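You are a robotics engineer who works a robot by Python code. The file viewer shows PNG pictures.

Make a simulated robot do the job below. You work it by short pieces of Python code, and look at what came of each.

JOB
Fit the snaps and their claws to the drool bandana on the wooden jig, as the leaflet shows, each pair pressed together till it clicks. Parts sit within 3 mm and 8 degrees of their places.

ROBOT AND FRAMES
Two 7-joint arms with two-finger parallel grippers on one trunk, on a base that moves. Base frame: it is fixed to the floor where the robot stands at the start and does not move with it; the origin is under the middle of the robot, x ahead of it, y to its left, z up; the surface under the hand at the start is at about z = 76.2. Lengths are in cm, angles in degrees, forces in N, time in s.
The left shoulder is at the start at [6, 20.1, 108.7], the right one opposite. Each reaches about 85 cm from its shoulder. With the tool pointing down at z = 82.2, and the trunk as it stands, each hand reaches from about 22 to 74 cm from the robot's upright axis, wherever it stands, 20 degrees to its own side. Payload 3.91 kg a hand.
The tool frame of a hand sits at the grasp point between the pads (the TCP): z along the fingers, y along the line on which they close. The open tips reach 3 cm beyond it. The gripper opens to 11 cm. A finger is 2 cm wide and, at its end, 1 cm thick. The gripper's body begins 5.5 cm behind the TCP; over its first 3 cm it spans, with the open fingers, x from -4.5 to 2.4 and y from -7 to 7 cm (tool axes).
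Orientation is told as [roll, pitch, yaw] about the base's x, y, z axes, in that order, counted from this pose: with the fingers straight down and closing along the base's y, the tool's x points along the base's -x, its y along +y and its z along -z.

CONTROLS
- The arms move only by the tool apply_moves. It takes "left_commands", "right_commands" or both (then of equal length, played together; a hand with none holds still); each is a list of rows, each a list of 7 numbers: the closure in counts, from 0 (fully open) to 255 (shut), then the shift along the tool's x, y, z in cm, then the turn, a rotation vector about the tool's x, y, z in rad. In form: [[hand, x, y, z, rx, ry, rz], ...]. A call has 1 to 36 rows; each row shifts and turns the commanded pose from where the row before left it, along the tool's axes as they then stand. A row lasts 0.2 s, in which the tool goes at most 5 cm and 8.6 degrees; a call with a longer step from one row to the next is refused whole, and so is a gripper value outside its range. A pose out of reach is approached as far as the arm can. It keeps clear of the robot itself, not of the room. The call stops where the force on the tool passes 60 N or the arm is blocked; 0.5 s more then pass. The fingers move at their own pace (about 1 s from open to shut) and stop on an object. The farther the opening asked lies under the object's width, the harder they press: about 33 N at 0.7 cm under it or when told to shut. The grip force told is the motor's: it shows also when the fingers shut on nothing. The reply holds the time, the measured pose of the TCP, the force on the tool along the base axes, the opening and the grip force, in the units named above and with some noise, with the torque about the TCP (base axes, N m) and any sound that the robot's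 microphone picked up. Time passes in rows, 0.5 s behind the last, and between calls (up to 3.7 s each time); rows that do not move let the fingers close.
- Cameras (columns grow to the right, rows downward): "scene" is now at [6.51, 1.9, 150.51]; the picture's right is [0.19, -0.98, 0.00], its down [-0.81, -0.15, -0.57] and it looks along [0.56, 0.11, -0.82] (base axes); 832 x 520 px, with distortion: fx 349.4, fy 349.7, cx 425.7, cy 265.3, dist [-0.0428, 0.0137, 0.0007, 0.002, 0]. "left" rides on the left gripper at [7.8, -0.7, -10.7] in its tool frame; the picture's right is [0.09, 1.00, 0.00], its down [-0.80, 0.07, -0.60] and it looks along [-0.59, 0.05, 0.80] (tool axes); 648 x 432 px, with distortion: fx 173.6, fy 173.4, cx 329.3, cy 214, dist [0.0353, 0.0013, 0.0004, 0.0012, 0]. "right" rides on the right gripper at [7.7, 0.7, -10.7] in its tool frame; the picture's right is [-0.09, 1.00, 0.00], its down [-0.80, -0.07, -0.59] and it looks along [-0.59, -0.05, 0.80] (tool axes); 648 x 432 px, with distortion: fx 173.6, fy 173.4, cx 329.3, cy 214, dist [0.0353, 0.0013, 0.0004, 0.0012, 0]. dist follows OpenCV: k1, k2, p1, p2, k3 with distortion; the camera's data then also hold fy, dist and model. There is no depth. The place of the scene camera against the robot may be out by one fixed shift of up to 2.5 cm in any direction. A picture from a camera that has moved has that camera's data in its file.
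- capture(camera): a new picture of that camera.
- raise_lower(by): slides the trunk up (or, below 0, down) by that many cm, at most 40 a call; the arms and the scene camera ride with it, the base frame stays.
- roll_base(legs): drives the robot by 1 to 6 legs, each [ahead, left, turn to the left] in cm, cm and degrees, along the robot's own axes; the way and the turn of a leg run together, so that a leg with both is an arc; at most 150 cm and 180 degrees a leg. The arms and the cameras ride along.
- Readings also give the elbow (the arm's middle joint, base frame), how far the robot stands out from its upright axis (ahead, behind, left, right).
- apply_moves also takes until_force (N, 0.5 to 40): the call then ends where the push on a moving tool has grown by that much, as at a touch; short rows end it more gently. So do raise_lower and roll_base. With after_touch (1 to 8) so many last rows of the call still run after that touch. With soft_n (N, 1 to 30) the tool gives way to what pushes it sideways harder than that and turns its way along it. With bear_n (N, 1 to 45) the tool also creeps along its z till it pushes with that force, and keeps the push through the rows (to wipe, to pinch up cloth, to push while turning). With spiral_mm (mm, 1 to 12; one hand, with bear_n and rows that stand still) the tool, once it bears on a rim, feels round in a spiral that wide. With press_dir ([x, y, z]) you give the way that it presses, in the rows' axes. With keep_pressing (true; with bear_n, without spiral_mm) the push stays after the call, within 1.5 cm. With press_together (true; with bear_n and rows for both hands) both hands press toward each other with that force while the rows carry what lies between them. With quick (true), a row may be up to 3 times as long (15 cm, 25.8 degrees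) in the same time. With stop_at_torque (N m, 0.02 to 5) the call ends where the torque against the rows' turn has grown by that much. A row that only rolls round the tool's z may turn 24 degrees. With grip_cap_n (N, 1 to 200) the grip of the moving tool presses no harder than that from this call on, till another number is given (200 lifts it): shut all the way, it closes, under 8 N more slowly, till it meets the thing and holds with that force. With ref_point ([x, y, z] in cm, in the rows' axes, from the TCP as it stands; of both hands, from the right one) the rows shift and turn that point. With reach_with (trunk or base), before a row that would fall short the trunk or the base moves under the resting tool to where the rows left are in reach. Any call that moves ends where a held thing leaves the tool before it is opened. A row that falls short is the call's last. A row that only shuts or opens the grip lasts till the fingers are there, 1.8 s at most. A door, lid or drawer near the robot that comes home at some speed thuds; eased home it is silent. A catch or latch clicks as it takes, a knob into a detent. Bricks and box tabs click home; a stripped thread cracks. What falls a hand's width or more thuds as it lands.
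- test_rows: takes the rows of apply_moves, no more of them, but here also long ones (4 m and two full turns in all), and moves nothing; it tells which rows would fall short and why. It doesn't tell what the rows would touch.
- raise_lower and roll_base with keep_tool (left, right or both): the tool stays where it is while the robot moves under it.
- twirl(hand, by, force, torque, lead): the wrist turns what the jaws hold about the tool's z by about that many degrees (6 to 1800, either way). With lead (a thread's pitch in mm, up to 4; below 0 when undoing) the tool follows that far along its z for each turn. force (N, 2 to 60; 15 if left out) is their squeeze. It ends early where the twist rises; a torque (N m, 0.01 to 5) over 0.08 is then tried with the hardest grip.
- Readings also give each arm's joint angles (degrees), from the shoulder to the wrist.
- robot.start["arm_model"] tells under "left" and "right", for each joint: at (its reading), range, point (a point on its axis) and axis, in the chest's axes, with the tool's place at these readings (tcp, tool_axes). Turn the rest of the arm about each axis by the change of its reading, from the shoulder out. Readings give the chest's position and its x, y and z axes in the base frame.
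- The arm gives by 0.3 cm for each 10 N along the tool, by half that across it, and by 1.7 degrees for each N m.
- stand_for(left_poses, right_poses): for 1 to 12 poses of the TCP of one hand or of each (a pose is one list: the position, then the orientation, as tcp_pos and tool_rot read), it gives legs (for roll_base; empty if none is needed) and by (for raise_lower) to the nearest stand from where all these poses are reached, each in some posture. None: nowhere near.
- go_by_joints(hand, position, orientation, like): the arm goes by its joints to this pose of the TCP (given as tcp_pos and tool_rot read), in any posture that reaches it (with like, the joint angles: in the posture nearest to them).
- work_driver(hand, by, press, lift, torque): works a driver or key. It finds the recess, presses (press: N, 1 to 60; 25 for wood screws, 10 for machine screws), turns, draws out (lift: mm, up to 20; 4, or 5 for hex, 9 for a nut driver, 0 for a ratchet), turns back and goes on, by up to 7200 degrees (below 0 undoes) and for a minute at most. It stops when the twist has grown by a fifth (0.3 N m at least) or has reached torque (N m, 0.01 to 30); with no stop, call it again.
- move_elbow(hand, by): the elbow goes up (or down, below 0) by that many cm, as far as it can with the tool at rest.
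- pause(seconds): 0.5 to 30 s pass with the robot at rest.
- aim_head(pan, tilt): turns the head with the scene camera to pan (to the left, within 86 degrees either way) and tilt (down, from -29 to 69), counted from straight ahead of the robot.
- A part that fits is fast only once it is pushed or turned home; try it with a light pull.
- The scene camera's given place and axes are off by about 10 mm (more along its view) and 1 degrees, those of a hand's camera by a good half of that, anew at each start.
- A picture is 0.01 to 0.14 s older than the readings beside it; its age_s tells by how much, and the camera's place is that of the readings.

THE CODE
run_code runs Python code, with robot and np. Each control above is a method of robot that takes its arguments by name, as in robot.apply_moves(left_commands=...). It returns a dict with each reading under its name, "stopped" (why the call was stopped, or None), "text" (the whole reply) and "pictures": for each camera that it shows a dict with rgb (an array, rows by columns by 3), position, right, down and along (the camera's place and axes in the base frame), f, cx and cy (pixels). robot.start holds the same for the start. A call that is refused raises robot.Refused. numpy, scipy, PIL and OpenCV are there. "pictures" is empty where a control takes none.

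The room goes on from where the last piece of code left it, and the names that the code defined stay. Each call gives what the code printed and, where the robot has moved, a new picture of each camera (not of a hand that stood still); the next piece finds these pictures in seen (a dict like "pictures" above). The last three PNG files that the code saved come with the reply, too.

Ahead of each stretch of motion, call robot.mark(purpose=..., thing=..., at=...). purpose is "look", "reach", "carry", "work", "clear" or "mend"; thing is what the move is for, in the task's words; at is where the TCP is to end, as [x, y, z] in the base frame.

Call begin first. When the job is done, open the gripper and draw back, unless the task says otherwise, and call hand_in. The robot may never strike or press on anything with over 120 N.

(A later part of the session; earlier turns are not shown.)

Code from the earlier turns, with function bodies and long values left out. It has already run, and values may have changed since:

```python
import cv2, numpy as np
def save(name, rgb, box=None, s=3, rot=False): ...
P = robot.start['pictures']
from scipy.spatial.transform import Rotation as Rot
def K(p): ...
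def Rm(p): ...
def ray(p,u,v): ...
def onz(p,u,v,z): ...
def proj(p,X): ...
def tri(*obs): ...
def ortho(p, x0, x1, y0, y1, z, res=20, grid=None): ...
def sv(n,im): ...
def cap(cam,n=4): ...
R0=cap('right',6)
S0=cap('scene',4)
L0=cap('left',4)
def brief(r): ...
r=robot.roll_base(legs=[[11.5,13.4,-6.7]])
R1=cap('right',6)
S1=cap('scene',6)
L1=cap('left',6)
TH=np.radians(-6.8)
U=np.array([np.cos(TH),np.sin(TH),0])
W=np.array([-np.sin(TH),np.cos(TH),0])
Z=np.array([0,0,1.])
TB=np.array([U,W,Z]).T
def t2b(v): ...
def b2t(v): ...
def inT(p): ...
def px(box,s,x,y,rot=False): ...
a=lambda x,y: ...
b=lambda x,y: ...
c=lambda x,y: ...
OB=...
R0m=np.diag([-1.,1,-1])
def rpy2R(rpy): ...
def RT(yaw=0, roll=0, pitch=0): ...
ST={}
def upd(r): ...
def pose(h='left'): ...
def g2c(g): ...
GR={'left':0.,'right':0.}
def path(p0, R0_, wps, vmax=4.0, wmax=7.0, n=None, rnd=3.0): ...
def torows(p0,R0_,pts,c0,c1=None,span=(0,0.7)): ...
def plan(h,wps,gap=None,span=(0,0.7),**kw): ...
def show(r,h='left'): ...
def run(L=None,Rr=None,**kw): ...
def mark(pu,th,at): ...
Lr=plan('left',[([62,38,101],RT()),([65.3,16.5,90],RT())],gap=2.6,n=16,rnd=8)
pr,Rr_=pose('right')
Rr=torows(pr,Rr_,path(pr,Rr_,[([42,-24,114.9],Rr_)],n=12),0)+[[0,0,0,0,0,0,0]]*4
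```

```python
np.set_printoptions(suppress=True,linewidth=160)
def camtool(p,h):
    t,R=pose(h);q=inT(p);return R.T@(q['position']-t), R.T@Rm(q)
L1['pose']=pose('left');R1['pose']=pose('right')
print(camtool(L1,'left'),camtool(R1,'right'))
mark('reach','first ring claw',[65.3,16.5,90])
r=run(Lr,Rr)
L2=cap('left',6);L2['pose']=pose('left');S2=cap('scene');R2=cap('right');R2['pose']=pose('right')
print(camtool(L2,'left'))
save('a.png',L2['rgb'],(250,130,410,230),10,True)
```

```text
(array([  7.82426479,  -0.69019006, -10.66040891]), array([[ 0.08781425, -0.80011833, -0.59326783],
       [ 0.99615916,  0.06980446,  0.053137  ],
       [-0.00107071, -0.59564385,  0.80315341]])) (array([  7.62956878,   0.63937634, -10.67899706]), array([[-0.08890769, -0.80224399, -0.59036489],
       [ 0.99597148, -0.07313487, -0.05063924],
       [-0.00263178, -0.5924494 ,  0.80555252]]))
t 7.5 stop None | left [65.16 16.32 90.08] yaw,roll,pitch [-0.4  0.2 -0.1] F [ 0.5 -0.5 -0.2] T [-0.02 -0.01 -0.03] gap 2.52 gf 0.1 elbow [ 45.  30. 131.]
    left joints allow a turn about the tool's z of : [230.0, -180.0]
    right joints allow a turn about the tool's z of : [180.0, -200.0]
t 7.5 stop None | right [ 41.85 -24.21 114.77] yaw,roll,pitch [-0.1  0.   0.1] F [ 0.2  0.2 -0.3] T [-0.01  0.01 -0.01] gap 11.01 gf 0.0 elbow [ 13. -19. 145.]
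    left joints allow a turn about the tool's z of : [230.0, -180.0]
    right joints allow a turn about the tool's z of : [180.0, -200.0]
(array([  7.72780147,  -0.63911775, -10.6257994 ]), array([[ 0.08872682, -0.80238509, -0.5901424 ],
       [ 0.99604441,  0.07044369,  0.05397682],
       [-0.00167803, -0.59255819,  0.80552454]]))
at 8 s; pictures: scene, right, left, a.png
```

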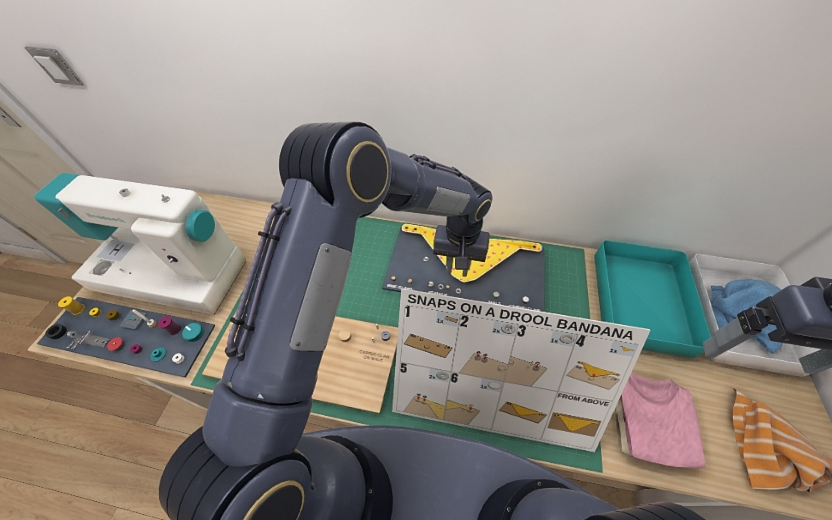

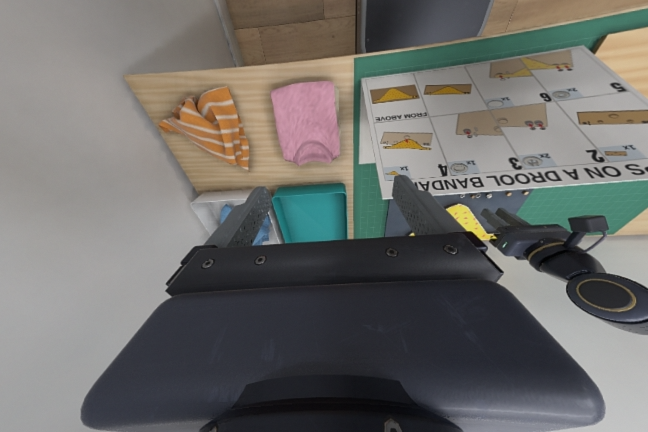

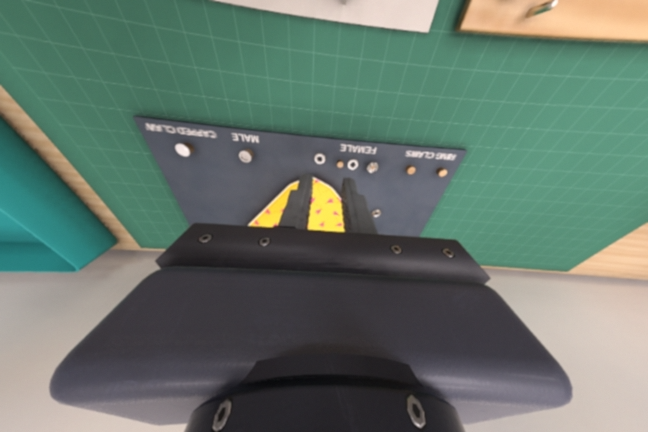

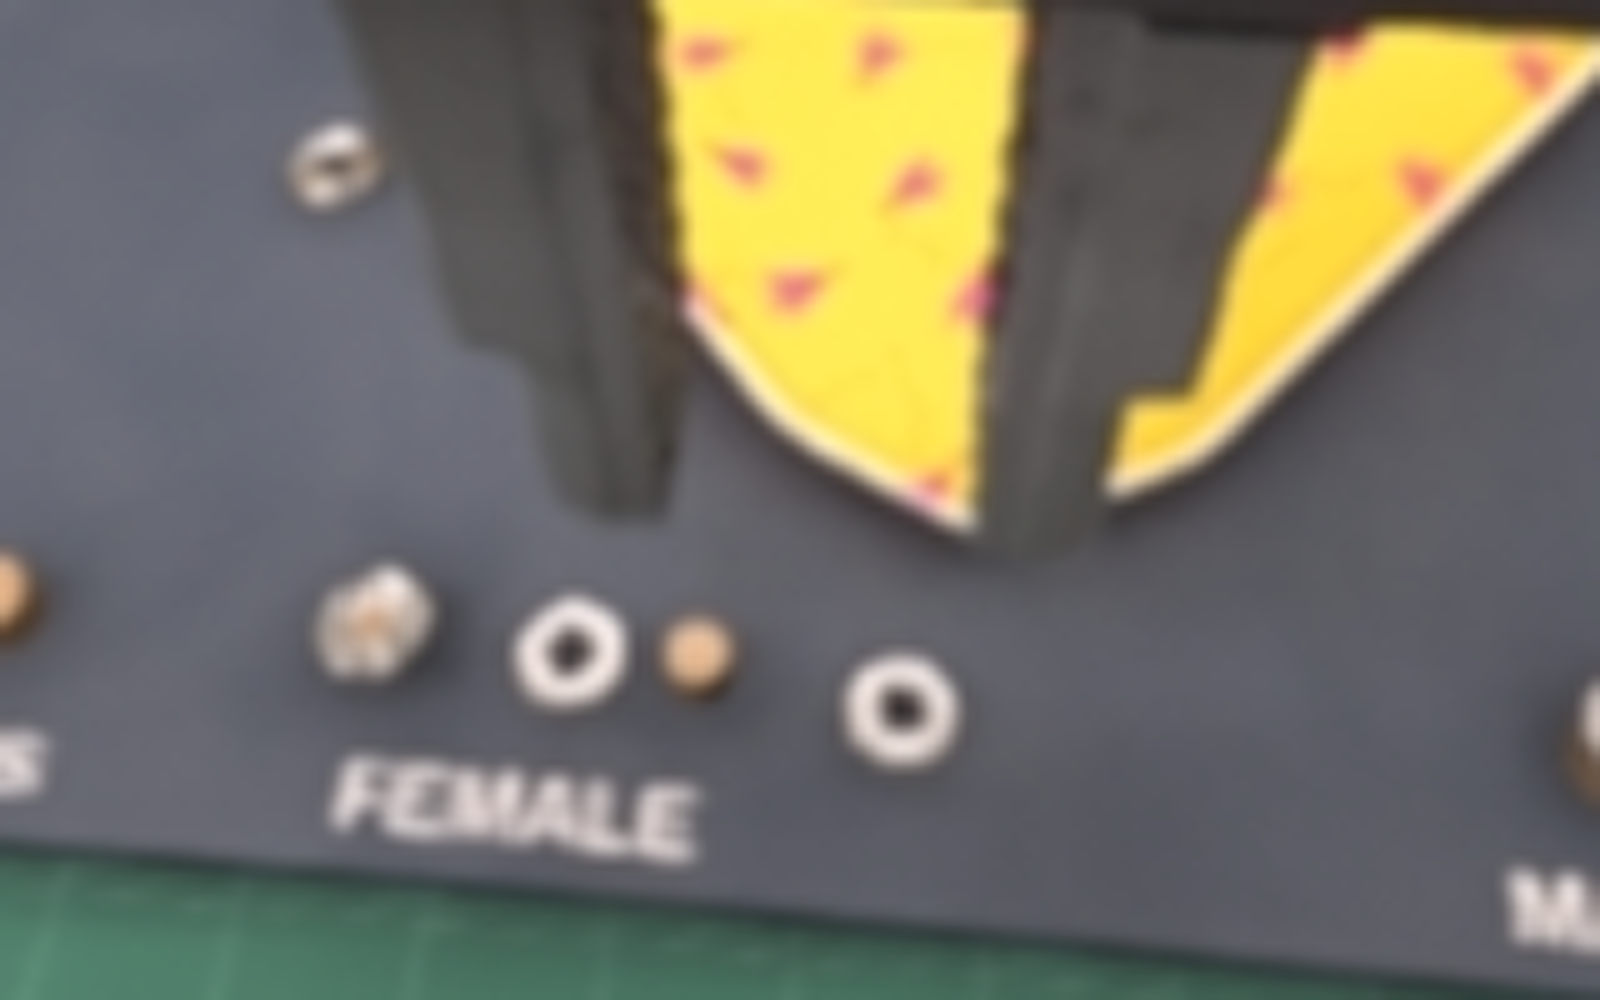

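```python
CT={'left':[], 'right':[]}
for p in (L1,L2):
    t,R=p['pose'];q=inT(p);CT['left'].append((R.T@(q['position']-t),R.T@Rm(q)))
for p in (R1,R2):
    t,R=p['pose'];q=inT(p);CT['right'].append((R.T@(q['position']-t),R.T@Rm(q)))
for h in('left','right'):
    t=np.array(robot.start[h+'_tcp_pos']);R=rpy2R(robot.start[h+'_tool_rot']);q=P[h];CT[h].append((R.T@(q['position']-t),R.T@Rm(q)))
NOM={}
for h in CT:
    NOM[h]=(np.mean([c[0] for c in CT[h]],0),Rot.from_matrix(np.mean([c[1] for c in CT[h]],0)).as_matrix());print(h,NOM[h])
def toolcam(h,c=None):
    c=c or NOM[h];q=dict(P[h]);q['position']=c[0];q['right'],q['down'],q['along']=c[1].T;return q
print(proj(toolcam('left'),[[1,-5.5,3],[-1,-5.5,3],[1,5.5,3],[-1,5.5,3],[1,-1.26,3],[1,1.26,3],[-1,1.26,3],[0,0,3]]))
print(proj(toolcam('right'),[[1,-5.5,3],[-1,-5.5,3],[1,5.5,3],[-1,5.5,3]]))
def zoom(p,cx,cy,hw,hh,s,gam=1.0,pts=None,tick=5):
    x0,y0=int(round(cx-hw)),int(round(cy-hh))
    M=np.array([[s,0,-(x0-.5)*s-.5],[0,s,-(y0-.5)*s-.5]],float)
    a=cv2.warpAffine(p['rgb'],M,(int(2*hw*s),int(2*hh*s)),flags=cv2.INTER_CUBIC)
    if gam!=1:a=(255*(a/255.)**gam).astype(np.uint8)
    for x in range(x0,x0+2*hw):
        if x%tick==0: X=int((x-x0+.5)*s);cv2.line(a,(X,0),(X,8),(255,0,0),1);cv2.putText(a,str(x),(X-12,20),0,.4,(255,0,0),1)
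    for y in range(y0,y0+2*hh):
        if y%tick==0: Y=int((y-y0+.5)*s);cv2.line(a,(0,Y),(8,Y),(255,0,0),1);cv2.putText(a,str(y),(10,Y+4),0,.4,(255,0,0),1)
    if pts is not None:
        for u,v in pts: cv2.circle(a,(int(round((u-x0+.5)*s-.5)),int(round((v-y0+.5)*s-.5))),1,(255,0,0),-1)
    return a
sv('a.png',np.hstack([zoom(L1,255,185,25,25,15,.7),zoom(L1,395,195,25,25,15,.7)]))
sv('b.png',np.hstack([zoom(L0,255,185,25,25,15,.7),zoom(L0,395,195,25,25,15,.7)]))
sv('c.png',zoom(L2,300,165,175,60,4.6,tick=10))
```

```text
left (array([  7.68727849,  -0.65164017, -10.66401401]), array([[ 0.08722699, -0.80097953, -0.59230333],
       [ 0.99618832,  0.06982025,  0.05228726],
       [-0.00052626, -0.59460652,  0.80401667]]))
right (array([  7.71616975,   0.62122931, -10.79064815]), array([[-0.08796968, -0.80186391, -0.59099544],
       [ 0.99612313, -0.07094548, -0.05201395],
       [-0.00022034, -0.59327988,  0.80499623]]))
[[264.95325977 177.1512253 ]
 [267.92516584 197.51225952]
 [392.68775782 187.28355465]
 [386.16998943 206.20607319]
 [315.36612688 181.28787084]
 [344.48774685 183.59541446]
 [341.49327246 202.96137419]
 [328.98452945 192.59298991]]
[[266.90406475 187.27900156]
 [273.28065242 206.04957719]
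 [393.61812436 176.9759282 ]
 [390.6820022  197.24147602]]
at 8 s; pictures: a.png, b.png, c.png
```

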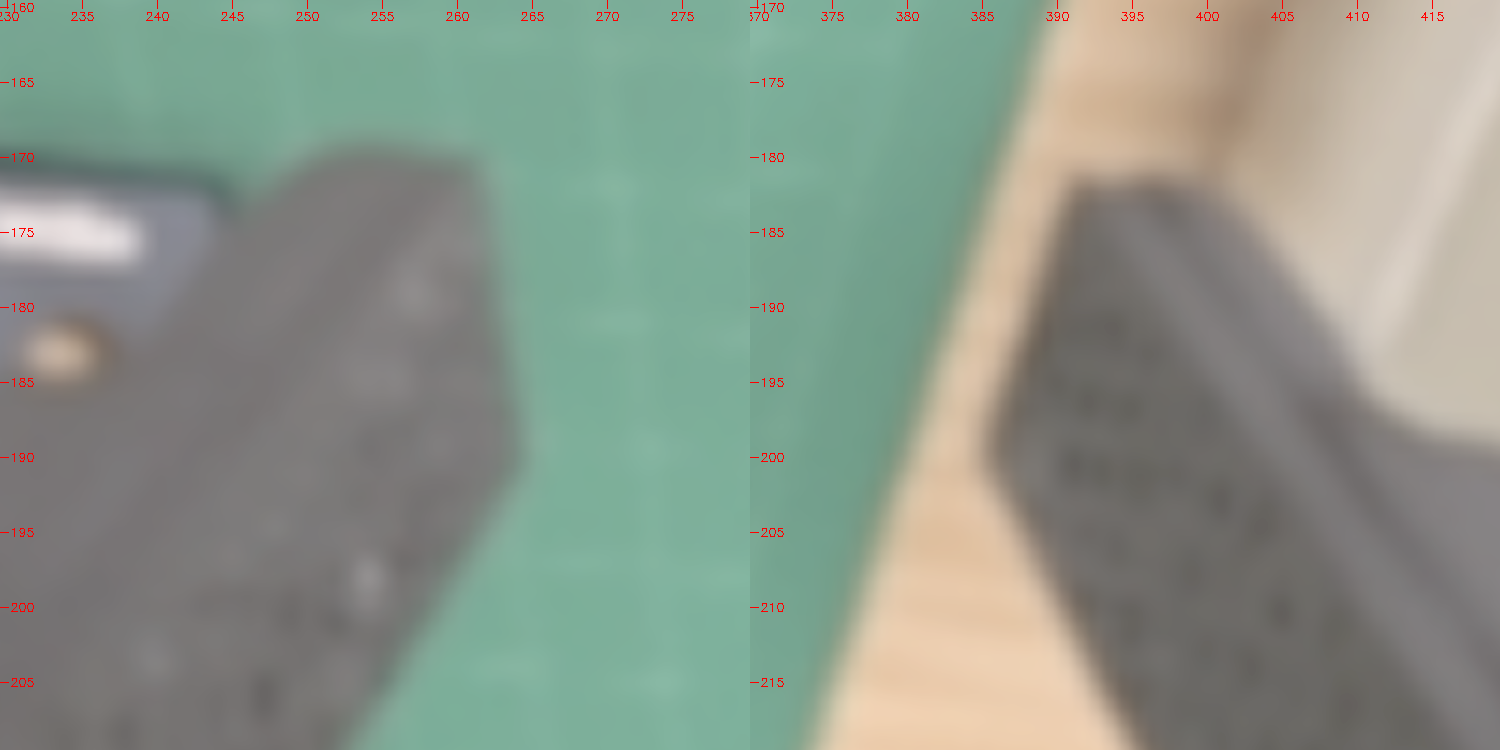

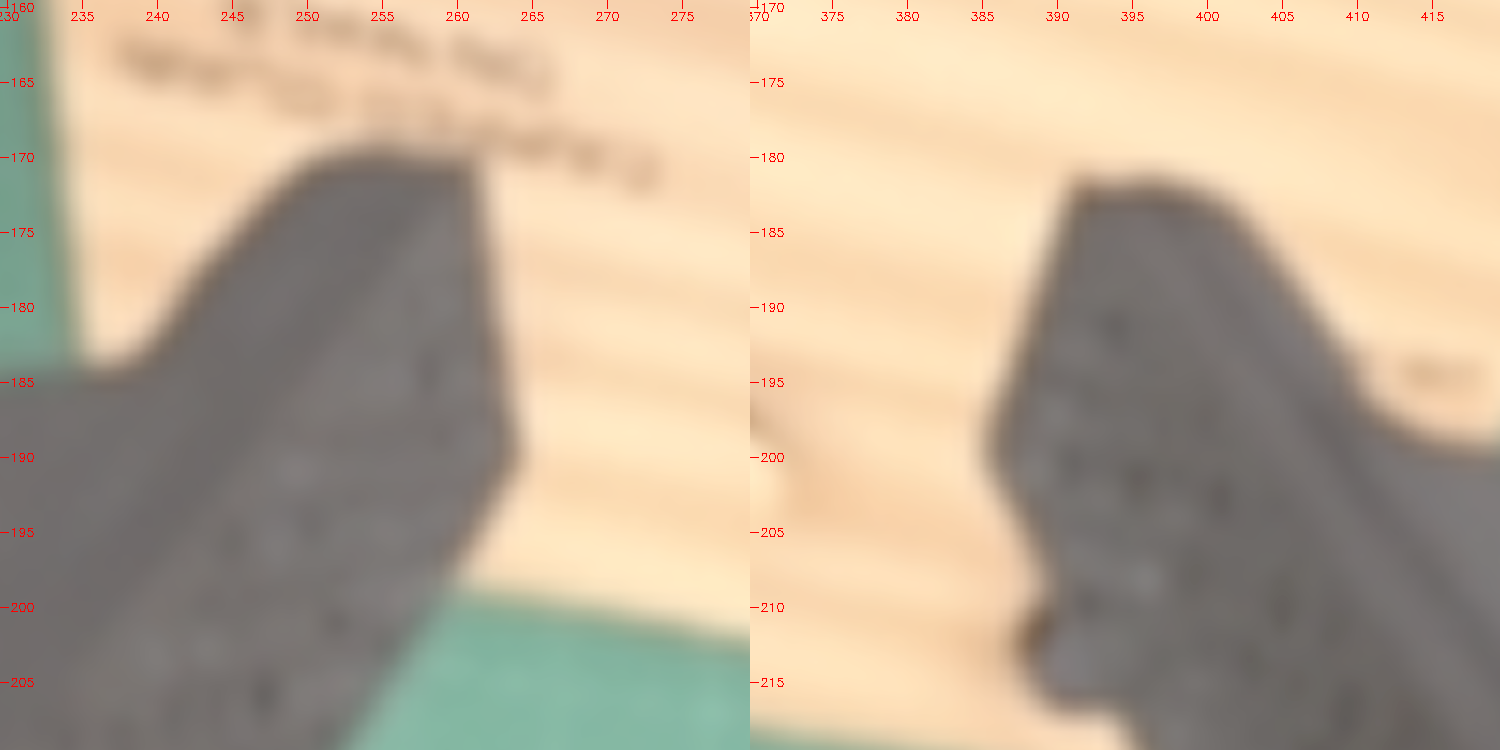

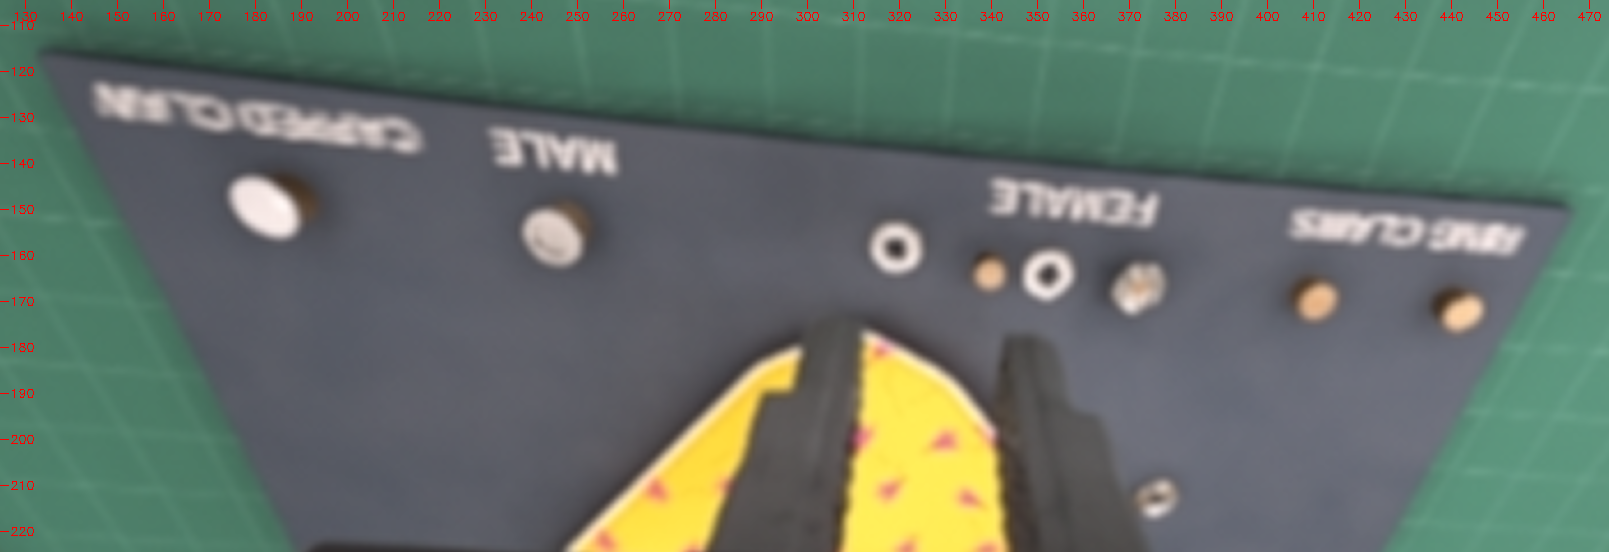

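```python
from scipy.optimize import least_squares
for p,n in ((L1,'left'),(L2,'left'),(R1,'right'),(R2,'right'),(S1,'scene'),(S2,'scene')): p['cam']=n
OBS={k:[o for o in v if o[0] is S1 or o[0] is R1 or o[0] is L1] for k,v in OB.items()}
for k,uv in dict(cap=(182.0,149.6),male=(244.7,156.2),ringB=(319.3,158.4),peg4=(339.7,163.9),ringA=(352.4,164.2),fem1=(372,166.9),peg2=(410.7,170.1),peg1=(442.5,172.5),far=(376,212.8),matFR=(132.5,115.5),matFL=(466.3,149.7)).items(): OBS[k].append((L2,)+uv)
FT={'left':[(261.4,169.9),(264.5,190.3),(391.0,181.0),(384.9,199.8)],'right':[(264.7,186.3),(271.4,205.2),(394.5,174.7),(391.6,195.2)]}
SC={'left':[(204.7,238.1),(264.1,240.9),(395.4,248.7),(448.1,252.5)],'right':[(207.4,262.9),(260.1,259.6),(391.4,251.6),(450.5,248.9)]}
CAL={'left':np.zeros(6),'right':np.zeros(6),'scene':np.zeros(6)}
def fix(p,cal=None,T=True):
    q=inT(p) if T else dict(p);c=(cal or CAL)[p['cam']];R=Rm(q)
    q['position']=q['position']+R@c[:3];R=R@Rot.from_rotvec(np.radians(c[3:])).as_matrix();q['right'],q['down'],q['along']=R.T;return q
def tcam(h='left',cal=None):
    q=toolcam(h);q['cam']=h;return fix(q,cal,False)
PT={};ZP={}
def BA(verbose=True):
    names=list(OBS);X0=[PT.get(k) if k in PT else tri(*[(fix(o[0]),o[1],o[2]) for o in OBS[k]])[0] for k in names]
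    pics={}
    for i,k in enumerate(names):
        for o in OBS[k]: pics.setdefault(id(o[0]),[o[0],[],[]]);pics[id(o[0])][1].append(i);pics[id(o[0])][2].append(o[1:3])
    def f(x,out=False):
        cal={'left':x[:6],'right':x[6:12],'scene':x[12:18]};g=x[18:24];X=x[24:].reshape(-1,3)
        res=[x[:3]/.35,x[3:6]/.5,x[6:9]/.35,x[9:12]/.5,x[12:15]/1.5,x[15:18]/1,[(g[0]-.98)/.03,(g[5]-3)/.03]]
        for h in('left','right'):
            q=tcam(h,cal)
            res.append((proj(q,[[g[0],-5.5,g[5]],[-g[0],-5.5,g[5]],[g[0],5.5,g[5]],[-g[0],5.5,g[5]]])-FT[h]).ravel()/.25)
            res.append((proj(q,[[g[1],-g[3],g[2]],[g[1],-g[4],g[2]],[g[1],g[4],g[2]],[g[1],g[3],g[2]]])-SC[h]).ravel()/.4)
        if out: print('finger',np.round(res[7]*.25,1),np.round(res[8]*.4,1))
        for p,ii,uv in pics.values():
            e=proj(fix(p,cal),X[ii])-np.array(uv);res.append(e.ravel()/.4)
            if out: print(p['cam'],len(ii),'rms',np.sqrt((e**2).mean()).round(2),'mean',e.mean(0).round(2),'worst',names[ii[np.argmax((e**2).sum(1))]],np.abs(e).max().round(1))
        for k,(z,s) in ZP.items(): res.append([(X[names.index(k),2]-z)/s])
        return np.concatenate(res)
    x0=np.r_[CAL['left'],CAL['right'],CAL['scene'],.98,2.4,-5.5,5,2.8,3,np.ravel(X0)]
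    s=least_squares(f,x0,loss='soft_l1');x=s.x
    CAL.update(left=x[:6],right=x[6:12],scene=x[12:18]);PT.update(zip(names,x[24:].reshape(-1,3)))
    sd=np.sqrt(np.diag(np.linalg.pinv(s.jac.T@s.jac)))
    if verbose:
        f(x,True);print({k:v.round(2) for k,v in CAL.items()},x[18:24].round(2),sd[:6].round(2))
        for i,k in enumerate(names):print(k,PT[k].round(2),sd[24+3*i:27+3*i].round(2))
BA()
def tcp(p):
    q=inT(p);c=NOM[p['cam']];R=Rm(q)@c[1].T;return q['position']-R@c[0],Rot.from_matrix(R).as_matrix()
print(tcp(L2))
```

```text
finger [-0.1  0.1 -0.   0.3  0.3 -0.3 -0.  -0.1] [-0.1 -0.   0.   0.2  0.1  0.1 -0.1 -0.3]
scene 17 rms 0.32 mean [-0.01 -0.03] worst discL 1.3
right 17 rms 0.27 mean [-0.07 -0.01] worst discR 0.9
left 16 rms 0.36 mean [-0.02 -0.02] worst matFL 1.2
left 11 rms 0.11 mean [0.05 0.  ] worst peg4 0.2
{'left': array([ 0.05,  0.55,  0.25, -0.05,  0.53,  0.07]), 'right': array([0.04, 0.13, 0.35, 0.17, 0.04, 0.02]), 'scene': array([ 1.43, -1.1 ,  1.73,  0.24, -0.07,  0.38])} [ 0.96  2.29 -6.21  4.53  2.48  3.  ] [0.02 0.05 0.04 0.16 0.07 0.07]
peg2 [66.59 28.27 77.57] [0.07 0.06 0.11]
peg1 [66.58 32.74 77.67] [0.07 0.07 0.11]
fem1 [66.55 22.77 77.64] [0.07 0.05 0.12]
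ringA [66.59 20.1  77.05] [0.07 0.05 0.13]
peg4 [66.46 18.28 77.63] [0.07 0.05 0.13]
ringB [66.14 15.45 77.02] [0.07 0.05 0.14]
male [66.38  5.81 77.93] [0.07 0.08 0.15]
cap [66.29 -1.63 77.92] [0.07 0.11 0.16]
far [74.89 25.66 76.65] [0.37 0.18 0.52]
h1 [84.04 33.05 77.9 ] [1.09 0.41 1.24]
h2 [83.94 30.47 77.97] [1.2  0.39 1.36]
h3 [83.43 -3.52 78.52] [0.22 0.23 0.24]
tip [68.05 14.37 78.33] [0.12 0.15 0.19]
matFR [63.34 -6.41 76.67] [0.07 0.19 0.22]
matFL [63.76 35.38 76.21] [0.07 0.08 0.12]
die3 [50.24 30.71 77.91] [0.08 0.1  0.18]
discR [48.41 40.31 78.28] [0.09 0.06 0.14]
discB [39.82 48.91 78.48] [0.1  0.07 0.16]
discL [48.55 57.33 78.49] [0.09 0.09 0.18]
(array([65.08727077, 16.35489329, 90.02219234]), array([[-0.99998473,  0.00546393, -0.00082768],
       [ 0.00546019,  0.99997519,  0.00445121],
       [ 0.00085199,  0.00444662, -0.99998975]]))
at 8 s; pictures: none, as the robot has not moved
```

```python
CUR={}
def look(h='left',n=6):
    p=cap(h,n);p['cam']=h
    if h!='scene':
        p['pose']=pose(h);CUR[h]=(ST['time'],tcp(p));t,R=tcp(p)
        print('tcp(cam)',t.round(2),Rot.from_matrix(R@R0m).as_euler('zxy',degrees=True).round(2),'tip',(t+R@[0,0,3]).round(2))
    return p
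def here(h='left'):
    p=robot.capture(camera=h)['pictures'][h];p=dict(p);p['cam']=h;return tcp(p)
def plan(h,wps,gap=None,span=(0,0.7),**kw):
    p,R=here(h);return torows(p,R,path(p,R,wps,**kw),GR[h],None if gap is None else g2c(gap),span)
mark('reach','first ring claw',[66.14,15.45,81.3])
r=run(plan('left',[([66.14,15.45,81.3],RT())],gap=2.2,vmax=3))
L3=look()
sv('a.png',zoom(L3,345,185,65,40,12))
sv('b.png',zoom(L3,327,182,25,20,30))
print(proj(fix(L3),[PT[k] for k in('ringB','ringA','peg4','fem1','male','cap','peg2','peg1','far')]))
```

```text
t 9.0 stop None | left [66.06 15.38 81.14] yaw,roll,pitch [ 0.3  0.  -0.2] F [-0.5 -0.7  0. ] T [ 0.01  0.03 -0.02] gap 2.2 gf 0.1 elbow [ 48.  28. 124.]
    left joints allow a turn about the tool's z of : [220.0, -180.0]
tcp(cam) [66.05 15.43 81.24] [ 0.29 -0.01 -0.22] tip [66.06 15.43 78.24]
[[327.02232952 180.53826586]
 [374.38096288 188.83308404]
 [356.95089303 189.10348541]
 [403.71250164 193.75208234]
 [215.05279391 177.77961201]
 [114.63861932 167.46718311]
 [459.89396708 198.13351793]
 [507.07806826 202.00062582]
 [400.11072591 247.78078467]]
at 9 s; pictures: scene, left, a.png, b.png
```

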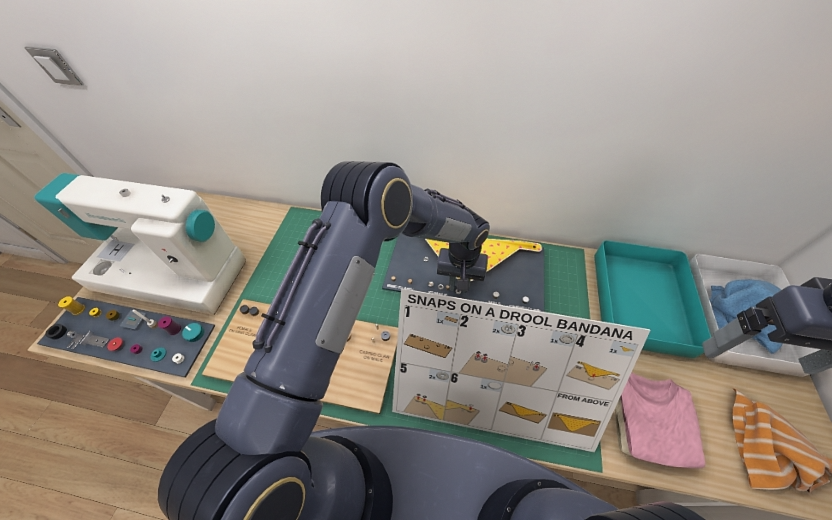

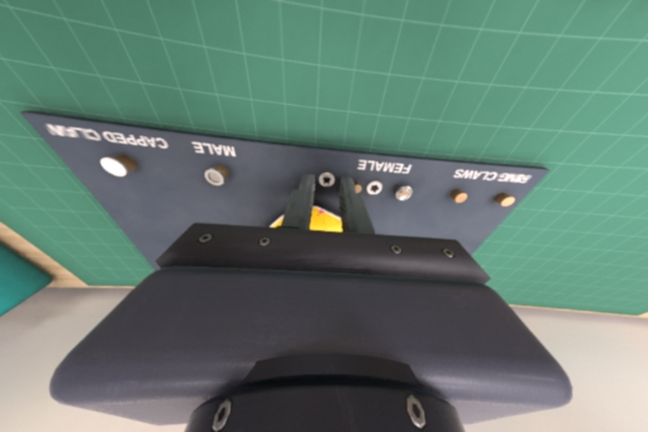

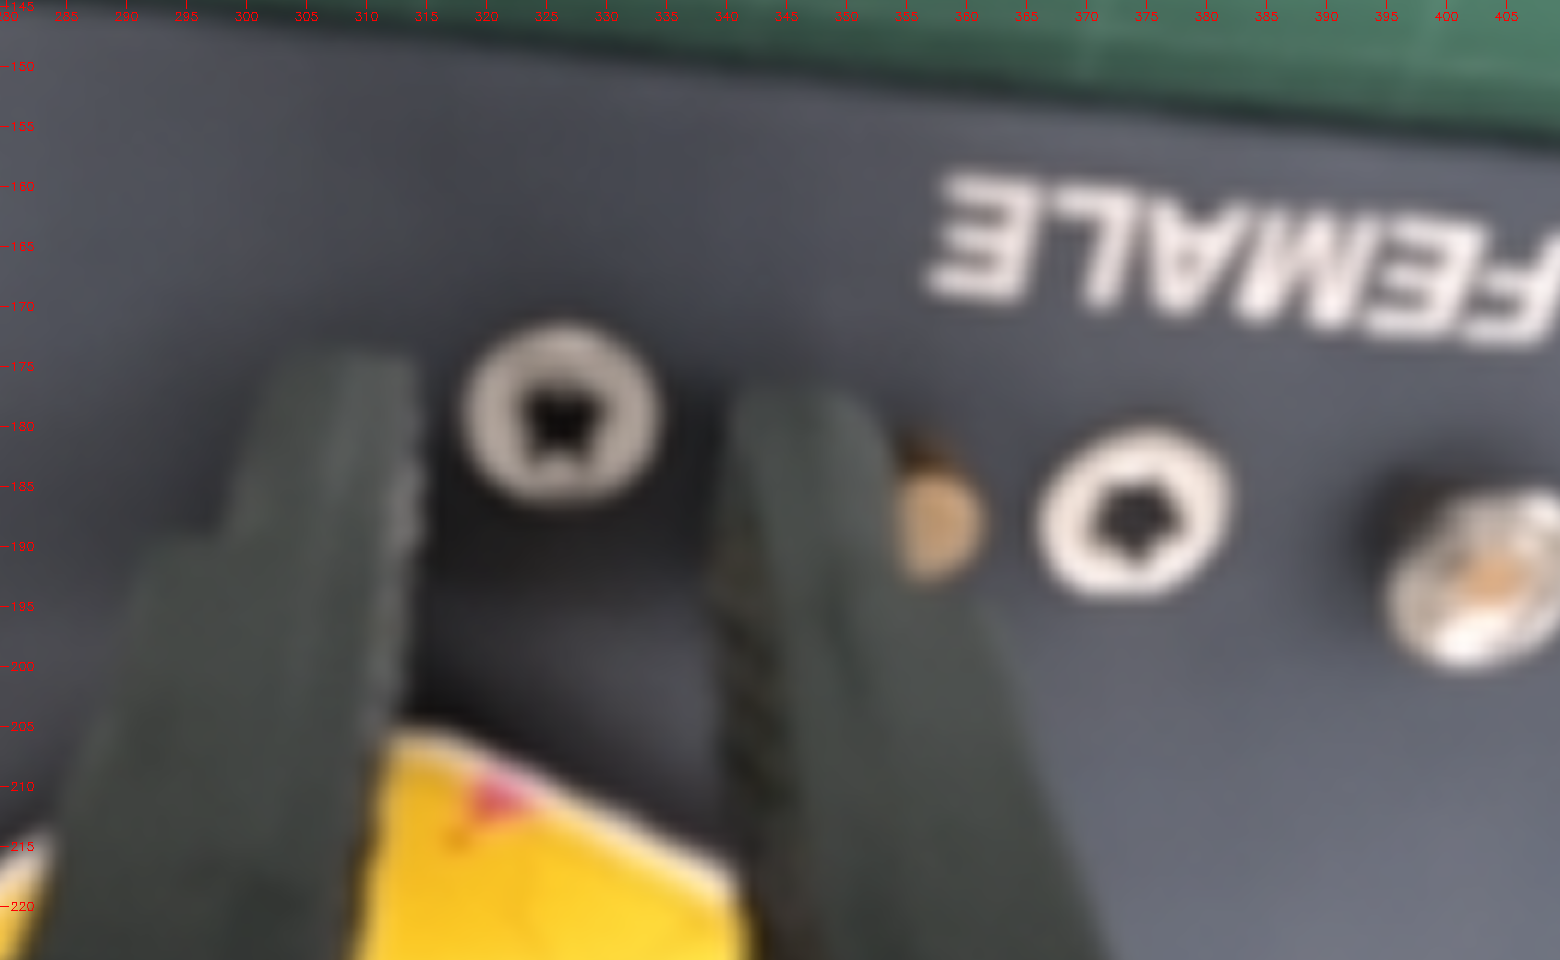

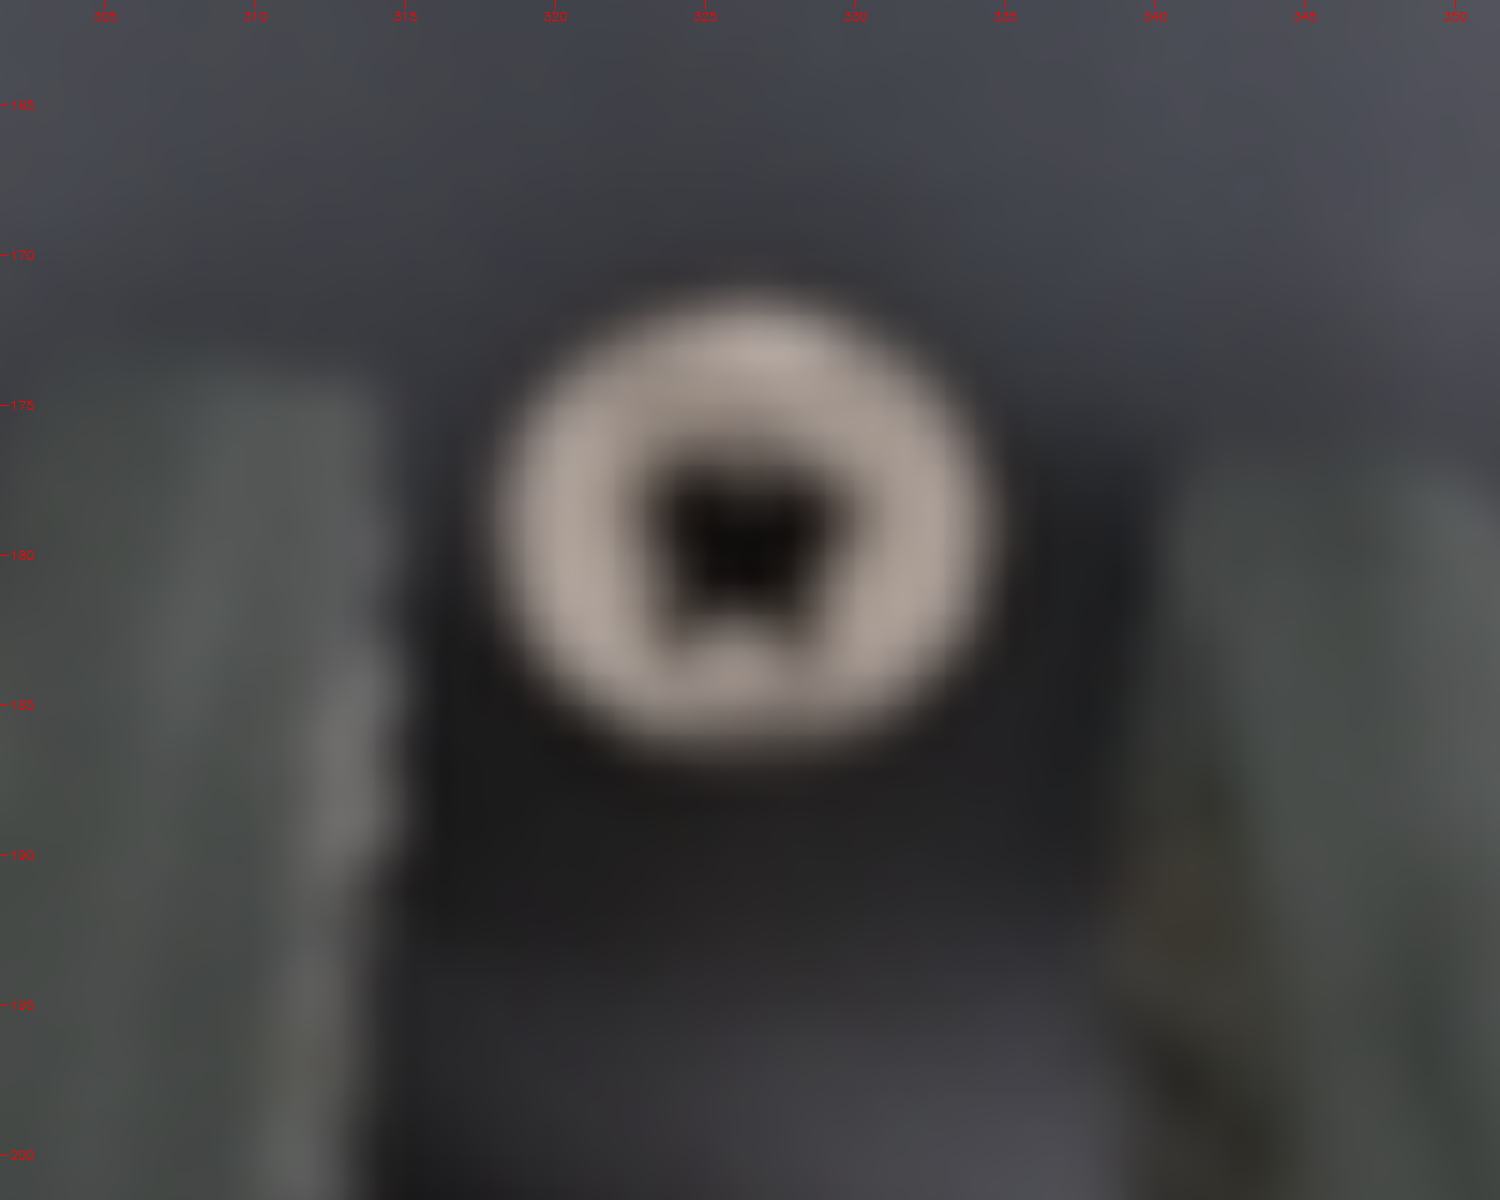

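```python
def blob(p,u,v,r,thr=0.5,ch=None,dark=False):
    from scipy import ndimage as ni
    s=8;x0,y0=int(round(u-r)),int(round(v-r))
    g=p['rgb'].astype(np.float32);g=g.mean(2) if ch is None else g@np.array(ch,np.float32)
    a=cv2.resize(g[y0:y0+2*r+1,x0:x0+2*r+1],None,fx=s,fy=s,interpolation=cv2.INTER_CUBIC)
    if dark:a=-a
    bg=np.median(np.r_[a[0],a[-1],a[:,0],a[:,-1]]);hi=np.percentile(a,92)
    m=ni.binary_fill_holes(a>bg+(hi-bg)*thr);lab,n=ni.label(m)
    l=lab[int((v-y0+.5)*s),int((u-x0+.5)*s)]
    if l==0:l=1+np.argmax(ni.sum(m,lab,range(1,n+1)))
    yy,xx=np.nonzero(lab==l)
    return x0+(xx.mean()+.5)/s-.5,y0+(yy.mean()+.5)/s-.5,(np.ptp(xx)+1)/s,(np.ptp(yy)+1)/s
for k,r_ in dict(ringB=11,ringA=11,fem1=12,cap=18,peg2=10,peg1=12,male=14).items():
    u,v=proj(fix(L3),PT[k])[0];bb=blob(L3,u,v,r_);OBS[k].append((L3,)+bb[:2])
    u,v=proj(fix(L2),PT[k])[0];b2=blob(L2,u,v,int(r_*.7));OBS[k]=[o for o in OBS[k] if o[0] is not L2]+[(L2,)+b2[:2]]
    print(k,np.round(bb,1),np.round(b2,1))
def match(pa,pb,c,hu,hw,res=20,srch=0.8,blur=0):
    A=ortho(fix(pa),c[0]-hu,c[0]+hu,c[1]-hw,c[1]+hw,c[2],res).astype(np.float32).mean(2)
    B=ortho(fix(pb),c[0]-hu-srch,c[0]+hu+srch,c[1]-hw-srch,c[1]+hw+srch,c[2],res).astype(np.float32).mean(2)
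    if blur:A=cv2.GaussianBlur(A,(0,0),blur)
    m=cv2.matchTemplate(B,A,cv2.TM_CCOEFF_NORMED);i,j=np.unravel_index(m.argmax(),m.shape);di=dj=0
    if 0<i<m.shape[0]-1:di=.5*(m[i-1,j]-m[i+1,j])/(m[i-1,j]-2*m[i,j]+m[i+1,j])
    if 0<j<m.shape[1]-1:dj=.5*(m[i,j-1]-m[i,j+1])/(m[i,j-1]-2*m[i,j]+m[i,j+1])
    X=np.array([c[0]+srch-(i+di)/res,c[1]+srch-(j+dj)/res,c[2]])
    return tuple(proj(fix(pb),X)[0]),m.max(),X-np.array(c)
TXT=dict(tF=([63.9,20.4,76.5],.9,3),tM=([63.8,5.8,76.5],.9,2.2),tC=([63.8,-1.6,76.5],.9,4),tR=([64,30.5,76.5],.9,3.8))
for k,(c_,hu,hw) in TXT.items():
    c_[0]+=.4
    OBS[k]=[(L3,)+tuple(proj(fix(L3),c_)[0])]
    for p in (L2,L1,R1):
        if k=='tR' and p is R1: continue
        uv,q,d=match(L3,p,c_,hu,hw,blur=2);OBS[k].append((p,)+uv);print(k,round(q,2),d.round(2))
for k in('matFL','matFR'):OBS.pop(k)
BA()
sv('a.png',np.vstack([ortho(fix(p),63,68.5,12,26,76.6,70,1) for p in (L3,L2,L1,R1)]))
```

```text
ringB [326.3 178.9  16.   14.4] [319.4 158.6  10.9  10.6]
ringA [374.1 187.6  15.4  13.4] [352.4 164.3  10.9  10.6]
fem1 [404.4 193.3  16.   14.9] [372.2 167.4  10.6  10.8]
cap [112.9 166.6  26.1  18.9] [182.  149.7  14.5  12.9]
peg2 [460.9 197.5  11.9   9.5] [411.2 170.2   7.6   7.2]
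peg1 [507.7 201.3  13.5   9.4] [442.8 172.8   8.2   7.2]
male [213.7 176.9  19.2  17. ] [244.6 156.2  12.5  11.8]
tF 0.98 [0.08 0.01 0.  ]
tF 0.93 [ 0.15 -0.26  0.  ]
tF 0.92 [0.08 0.06 0.  ]
tM 0.99 [0.06 0.11 0.  ]
tM 0.93 [ 0.12 -0.08  0.  ]
tM 0.93 [0.04 0.24 0.  ]
tC 0.98 [0.05 0.16 0.  ]
tC 0.93 [0.13 0.   0.  ]
tC 0.91 [0.03 0.26 0.  ]
tR 0.99 [ 0.09 -0.05  0.  ]
tR 0.94 [ 0.1  -0.38  0.  ]
finger [ 0.1  0.   0.   0.2  0.3 -0.1  0.   0.1] [-0.2 -0.5 -0.2 -0.  -0.1  0.2 -0.2  0. ]
scene 16 rms 0.29 mean [-0.   -0.04] worst discL 1.3
right 18 rms 0.3 mean [-0.12  0.  ] worst discR 1.1
left 18 rms 0.31 mean [-0.01  0.15] worst discB 1.4
left 11 rms 0.2 mean [0.11 0.17] worst ringB 0.6
left 13 rms 0.27 mean [-0.07 -0.31] worst peg1 0.6
{'left': array([ 0.06,  0.64,  0.26,  0.29,  0.49, -0.06]), 'right': array([ 0.04,  0.2 ,  0.36,  0.31,  0.01, -0.06]), 'scene': array([ 1.41, -1.26,  1.74,  0.08, -0.05,  0.24])} [ 0.96  2.3  -6.28  4.48  2.45  3.  ] [0.02 0.03 0.04 0.1  0.04 0.06]
peg2 [66.46 28.25 77.62] [0.05 0.05 0.08]
peg1 [66.46 32.71 77.65] [0.05 0.07 0.07]
fem1 [66.45 22.76 77.7 ] [0.05 0.04 0.09]
ringA [66.48 20.05 77.02] [0.06 0.04 0.1 ]
peg4 [66.37 18.25 77.65] [0.06 0.05 0.12]
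ringB [66.05 15.38 76.98] [0.07 0.04 0.12]
male [66.29  5.77 78.  ] [0.07 0.08 0.13]
cap [66.21 -1.62 78.04] [0.06 0.1  0.11]
far [74.79 25.64 76.6 ] [0.36 0.18 0.52]
h1 [83.97 33.05 77.77] [1.08 0.41 1.23]
h2 [83.88 30.47 77.84] [1.19 0.39 1.36]
h3 [83.35 -3.53 78.48] [0.21 0.22 0.21]
tip [67.95 14.34 78.35] [0.12 0.15 0.18]
die3 [50.12 30.63 77.97] [0.07 0.1  0.18]
discR [48.28 40.22 78.31] [0.07 0.06 0.14]
discB [39.73 48.82 78.53] [0.09 0.07 0.15]
discL [48.4  57.26 78.46] [0.08 0.09 0.18]
tF [64.21 20.31 76.75] [0.05 0.04 0.1 ]
tM [64.1   5.99 76.85] [0.06 0.09 0.15]
tC [64.1  -1.25 76.89] [0.05 0.13 0.14]
tR [64.28 30.22 76.75] [0.04 0.06 0.08]
at 9 s; pictures: a.png
```

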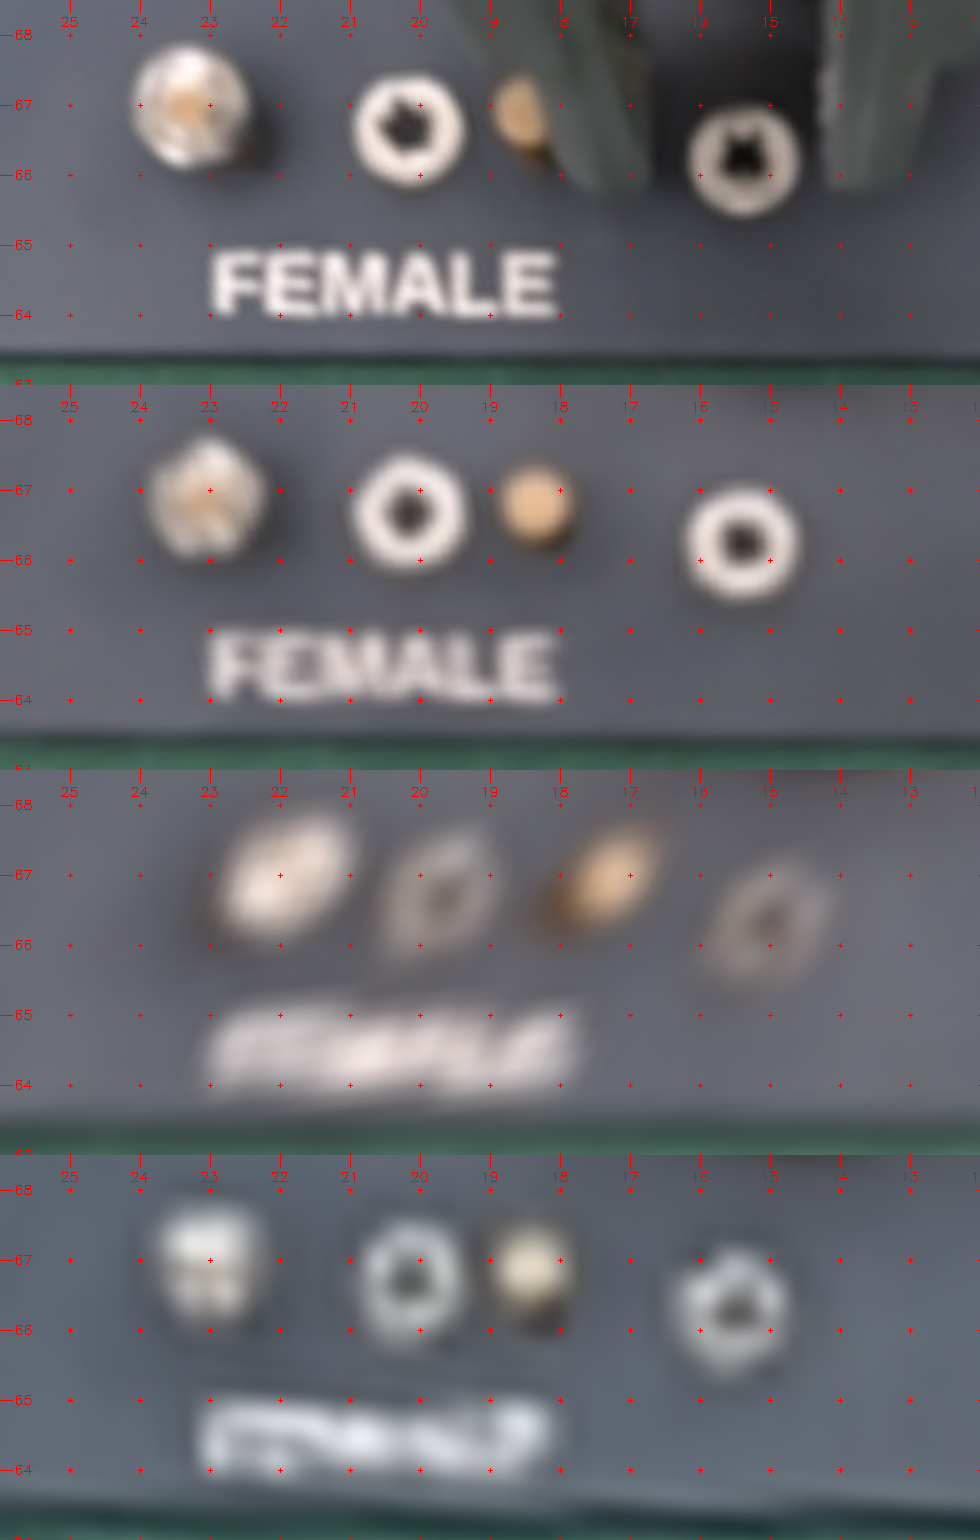

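```python
print(onz(fix(L3),326.3,178.9,76.9))
def steps(h,dl,c=None):
    # dl: list of table-frame displacements
    p,R=here(h);c=GR[h] if c is None else c
    return [[float(c)]+[float(x) for x in R.T@np.array(d,float)]+[0,0,0] for d in dl]
mark('reach','first ring claw',[66.05,15.38,79.7])
r=run(steps('left',[[0,-.03,-.4],[0,-.02,-.4],[0,0,-.25],[0,0,-.15]]+[[0,0,-.08]]*11),until_force=2.5)
L4=look()
sv('a.png',zoom(L4,335,185,45,30,16,pts=proj(tcam(),[[0,0,3],[0,0,2.8]])))
print(r['text'])
```

```text
[66.02579541 15.36253226 76.9       ]
t 11.2 stop stopped in row 9 (left hand): the force on the tool changed by as much as was asked; the commanded pose now lies on the row's line, as far along as the tool got | left [66.12 15.38 80.04] yaw,roll,pitch [ 0.3  0.  -0.2] F [-0.8  0.4  0.2] T [0.01 0.02 0.03] gap 2.2 gf 0.1 elbow [ 48.  28. 123.]
    left joints allow a turn about the tool's z of : [220.0, -180.0]
    stopped in row 9 (left hand) : the force on the tool changed by as much as was asked; the commanded pose now lies on the row's line, as far along as the tool got
tcp(cam) [66.05 15.34 80.  ] [ 0.22 -0.01 -0.13] tip [66.06 15.34 77.  ]
time: 11.2
left_tcp_pos: [67.48, 7.44, 80.04]
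left_tool_rot: [0.0, -0.2, -6.5]
left_contact_force: [-0.7, 0.5, 0.2]
left_torque: [0.01, 0.02, 0.03]
left_finger_gap: 2.2
left_gripper_force: 0.1
left_joint angles: [-15.6, 79.1, -1.5, 65.9, -26.6, 43.3, 36.2]
left_elbow: [51.45, 22.14, 123.34]
right_tcp_pos: [38.68, -28.99, 114.79]
right_tool_rot: [0.0, 0.1, -6.8]
right_contact_force: [0.7, 0.0, -0.1]
right_torque: [0.03, 0.0, -0.01]
right_finger_gap: 11.01
right_gripper_force: 0.1
right_joint angles: [-16.3, -7.0, -33.8, 109.5, -24.4, 71.6, -10.7]
right_elbow: [10.51, -20.2, 145.37]
left joints allow a turn about the tool's z of: [220.0, -180.0]
trunk travel left (down, up): [-58.6, 0.4]
robot x, y, heading: [11.76, 12.76, -6.6]
stands out: [61.3, 28.7, 28.8, 45.4]
chest position: [12.23, 12.53, 114.27]
chest axes: [[0.9931, -0.1177, -0.0018], [0.1177, 0.9931, 0.0009], [0.0017, -0.0012, 1.0]]
head pan, tilt: [10.8, 55.4]
stopped in row 9 (left hand): the force on the tool changed by as much as was asked; the commanded pose now lies on the row's line, as far along as the tool got
at 11 s; pictures: scene, left, a.png
```

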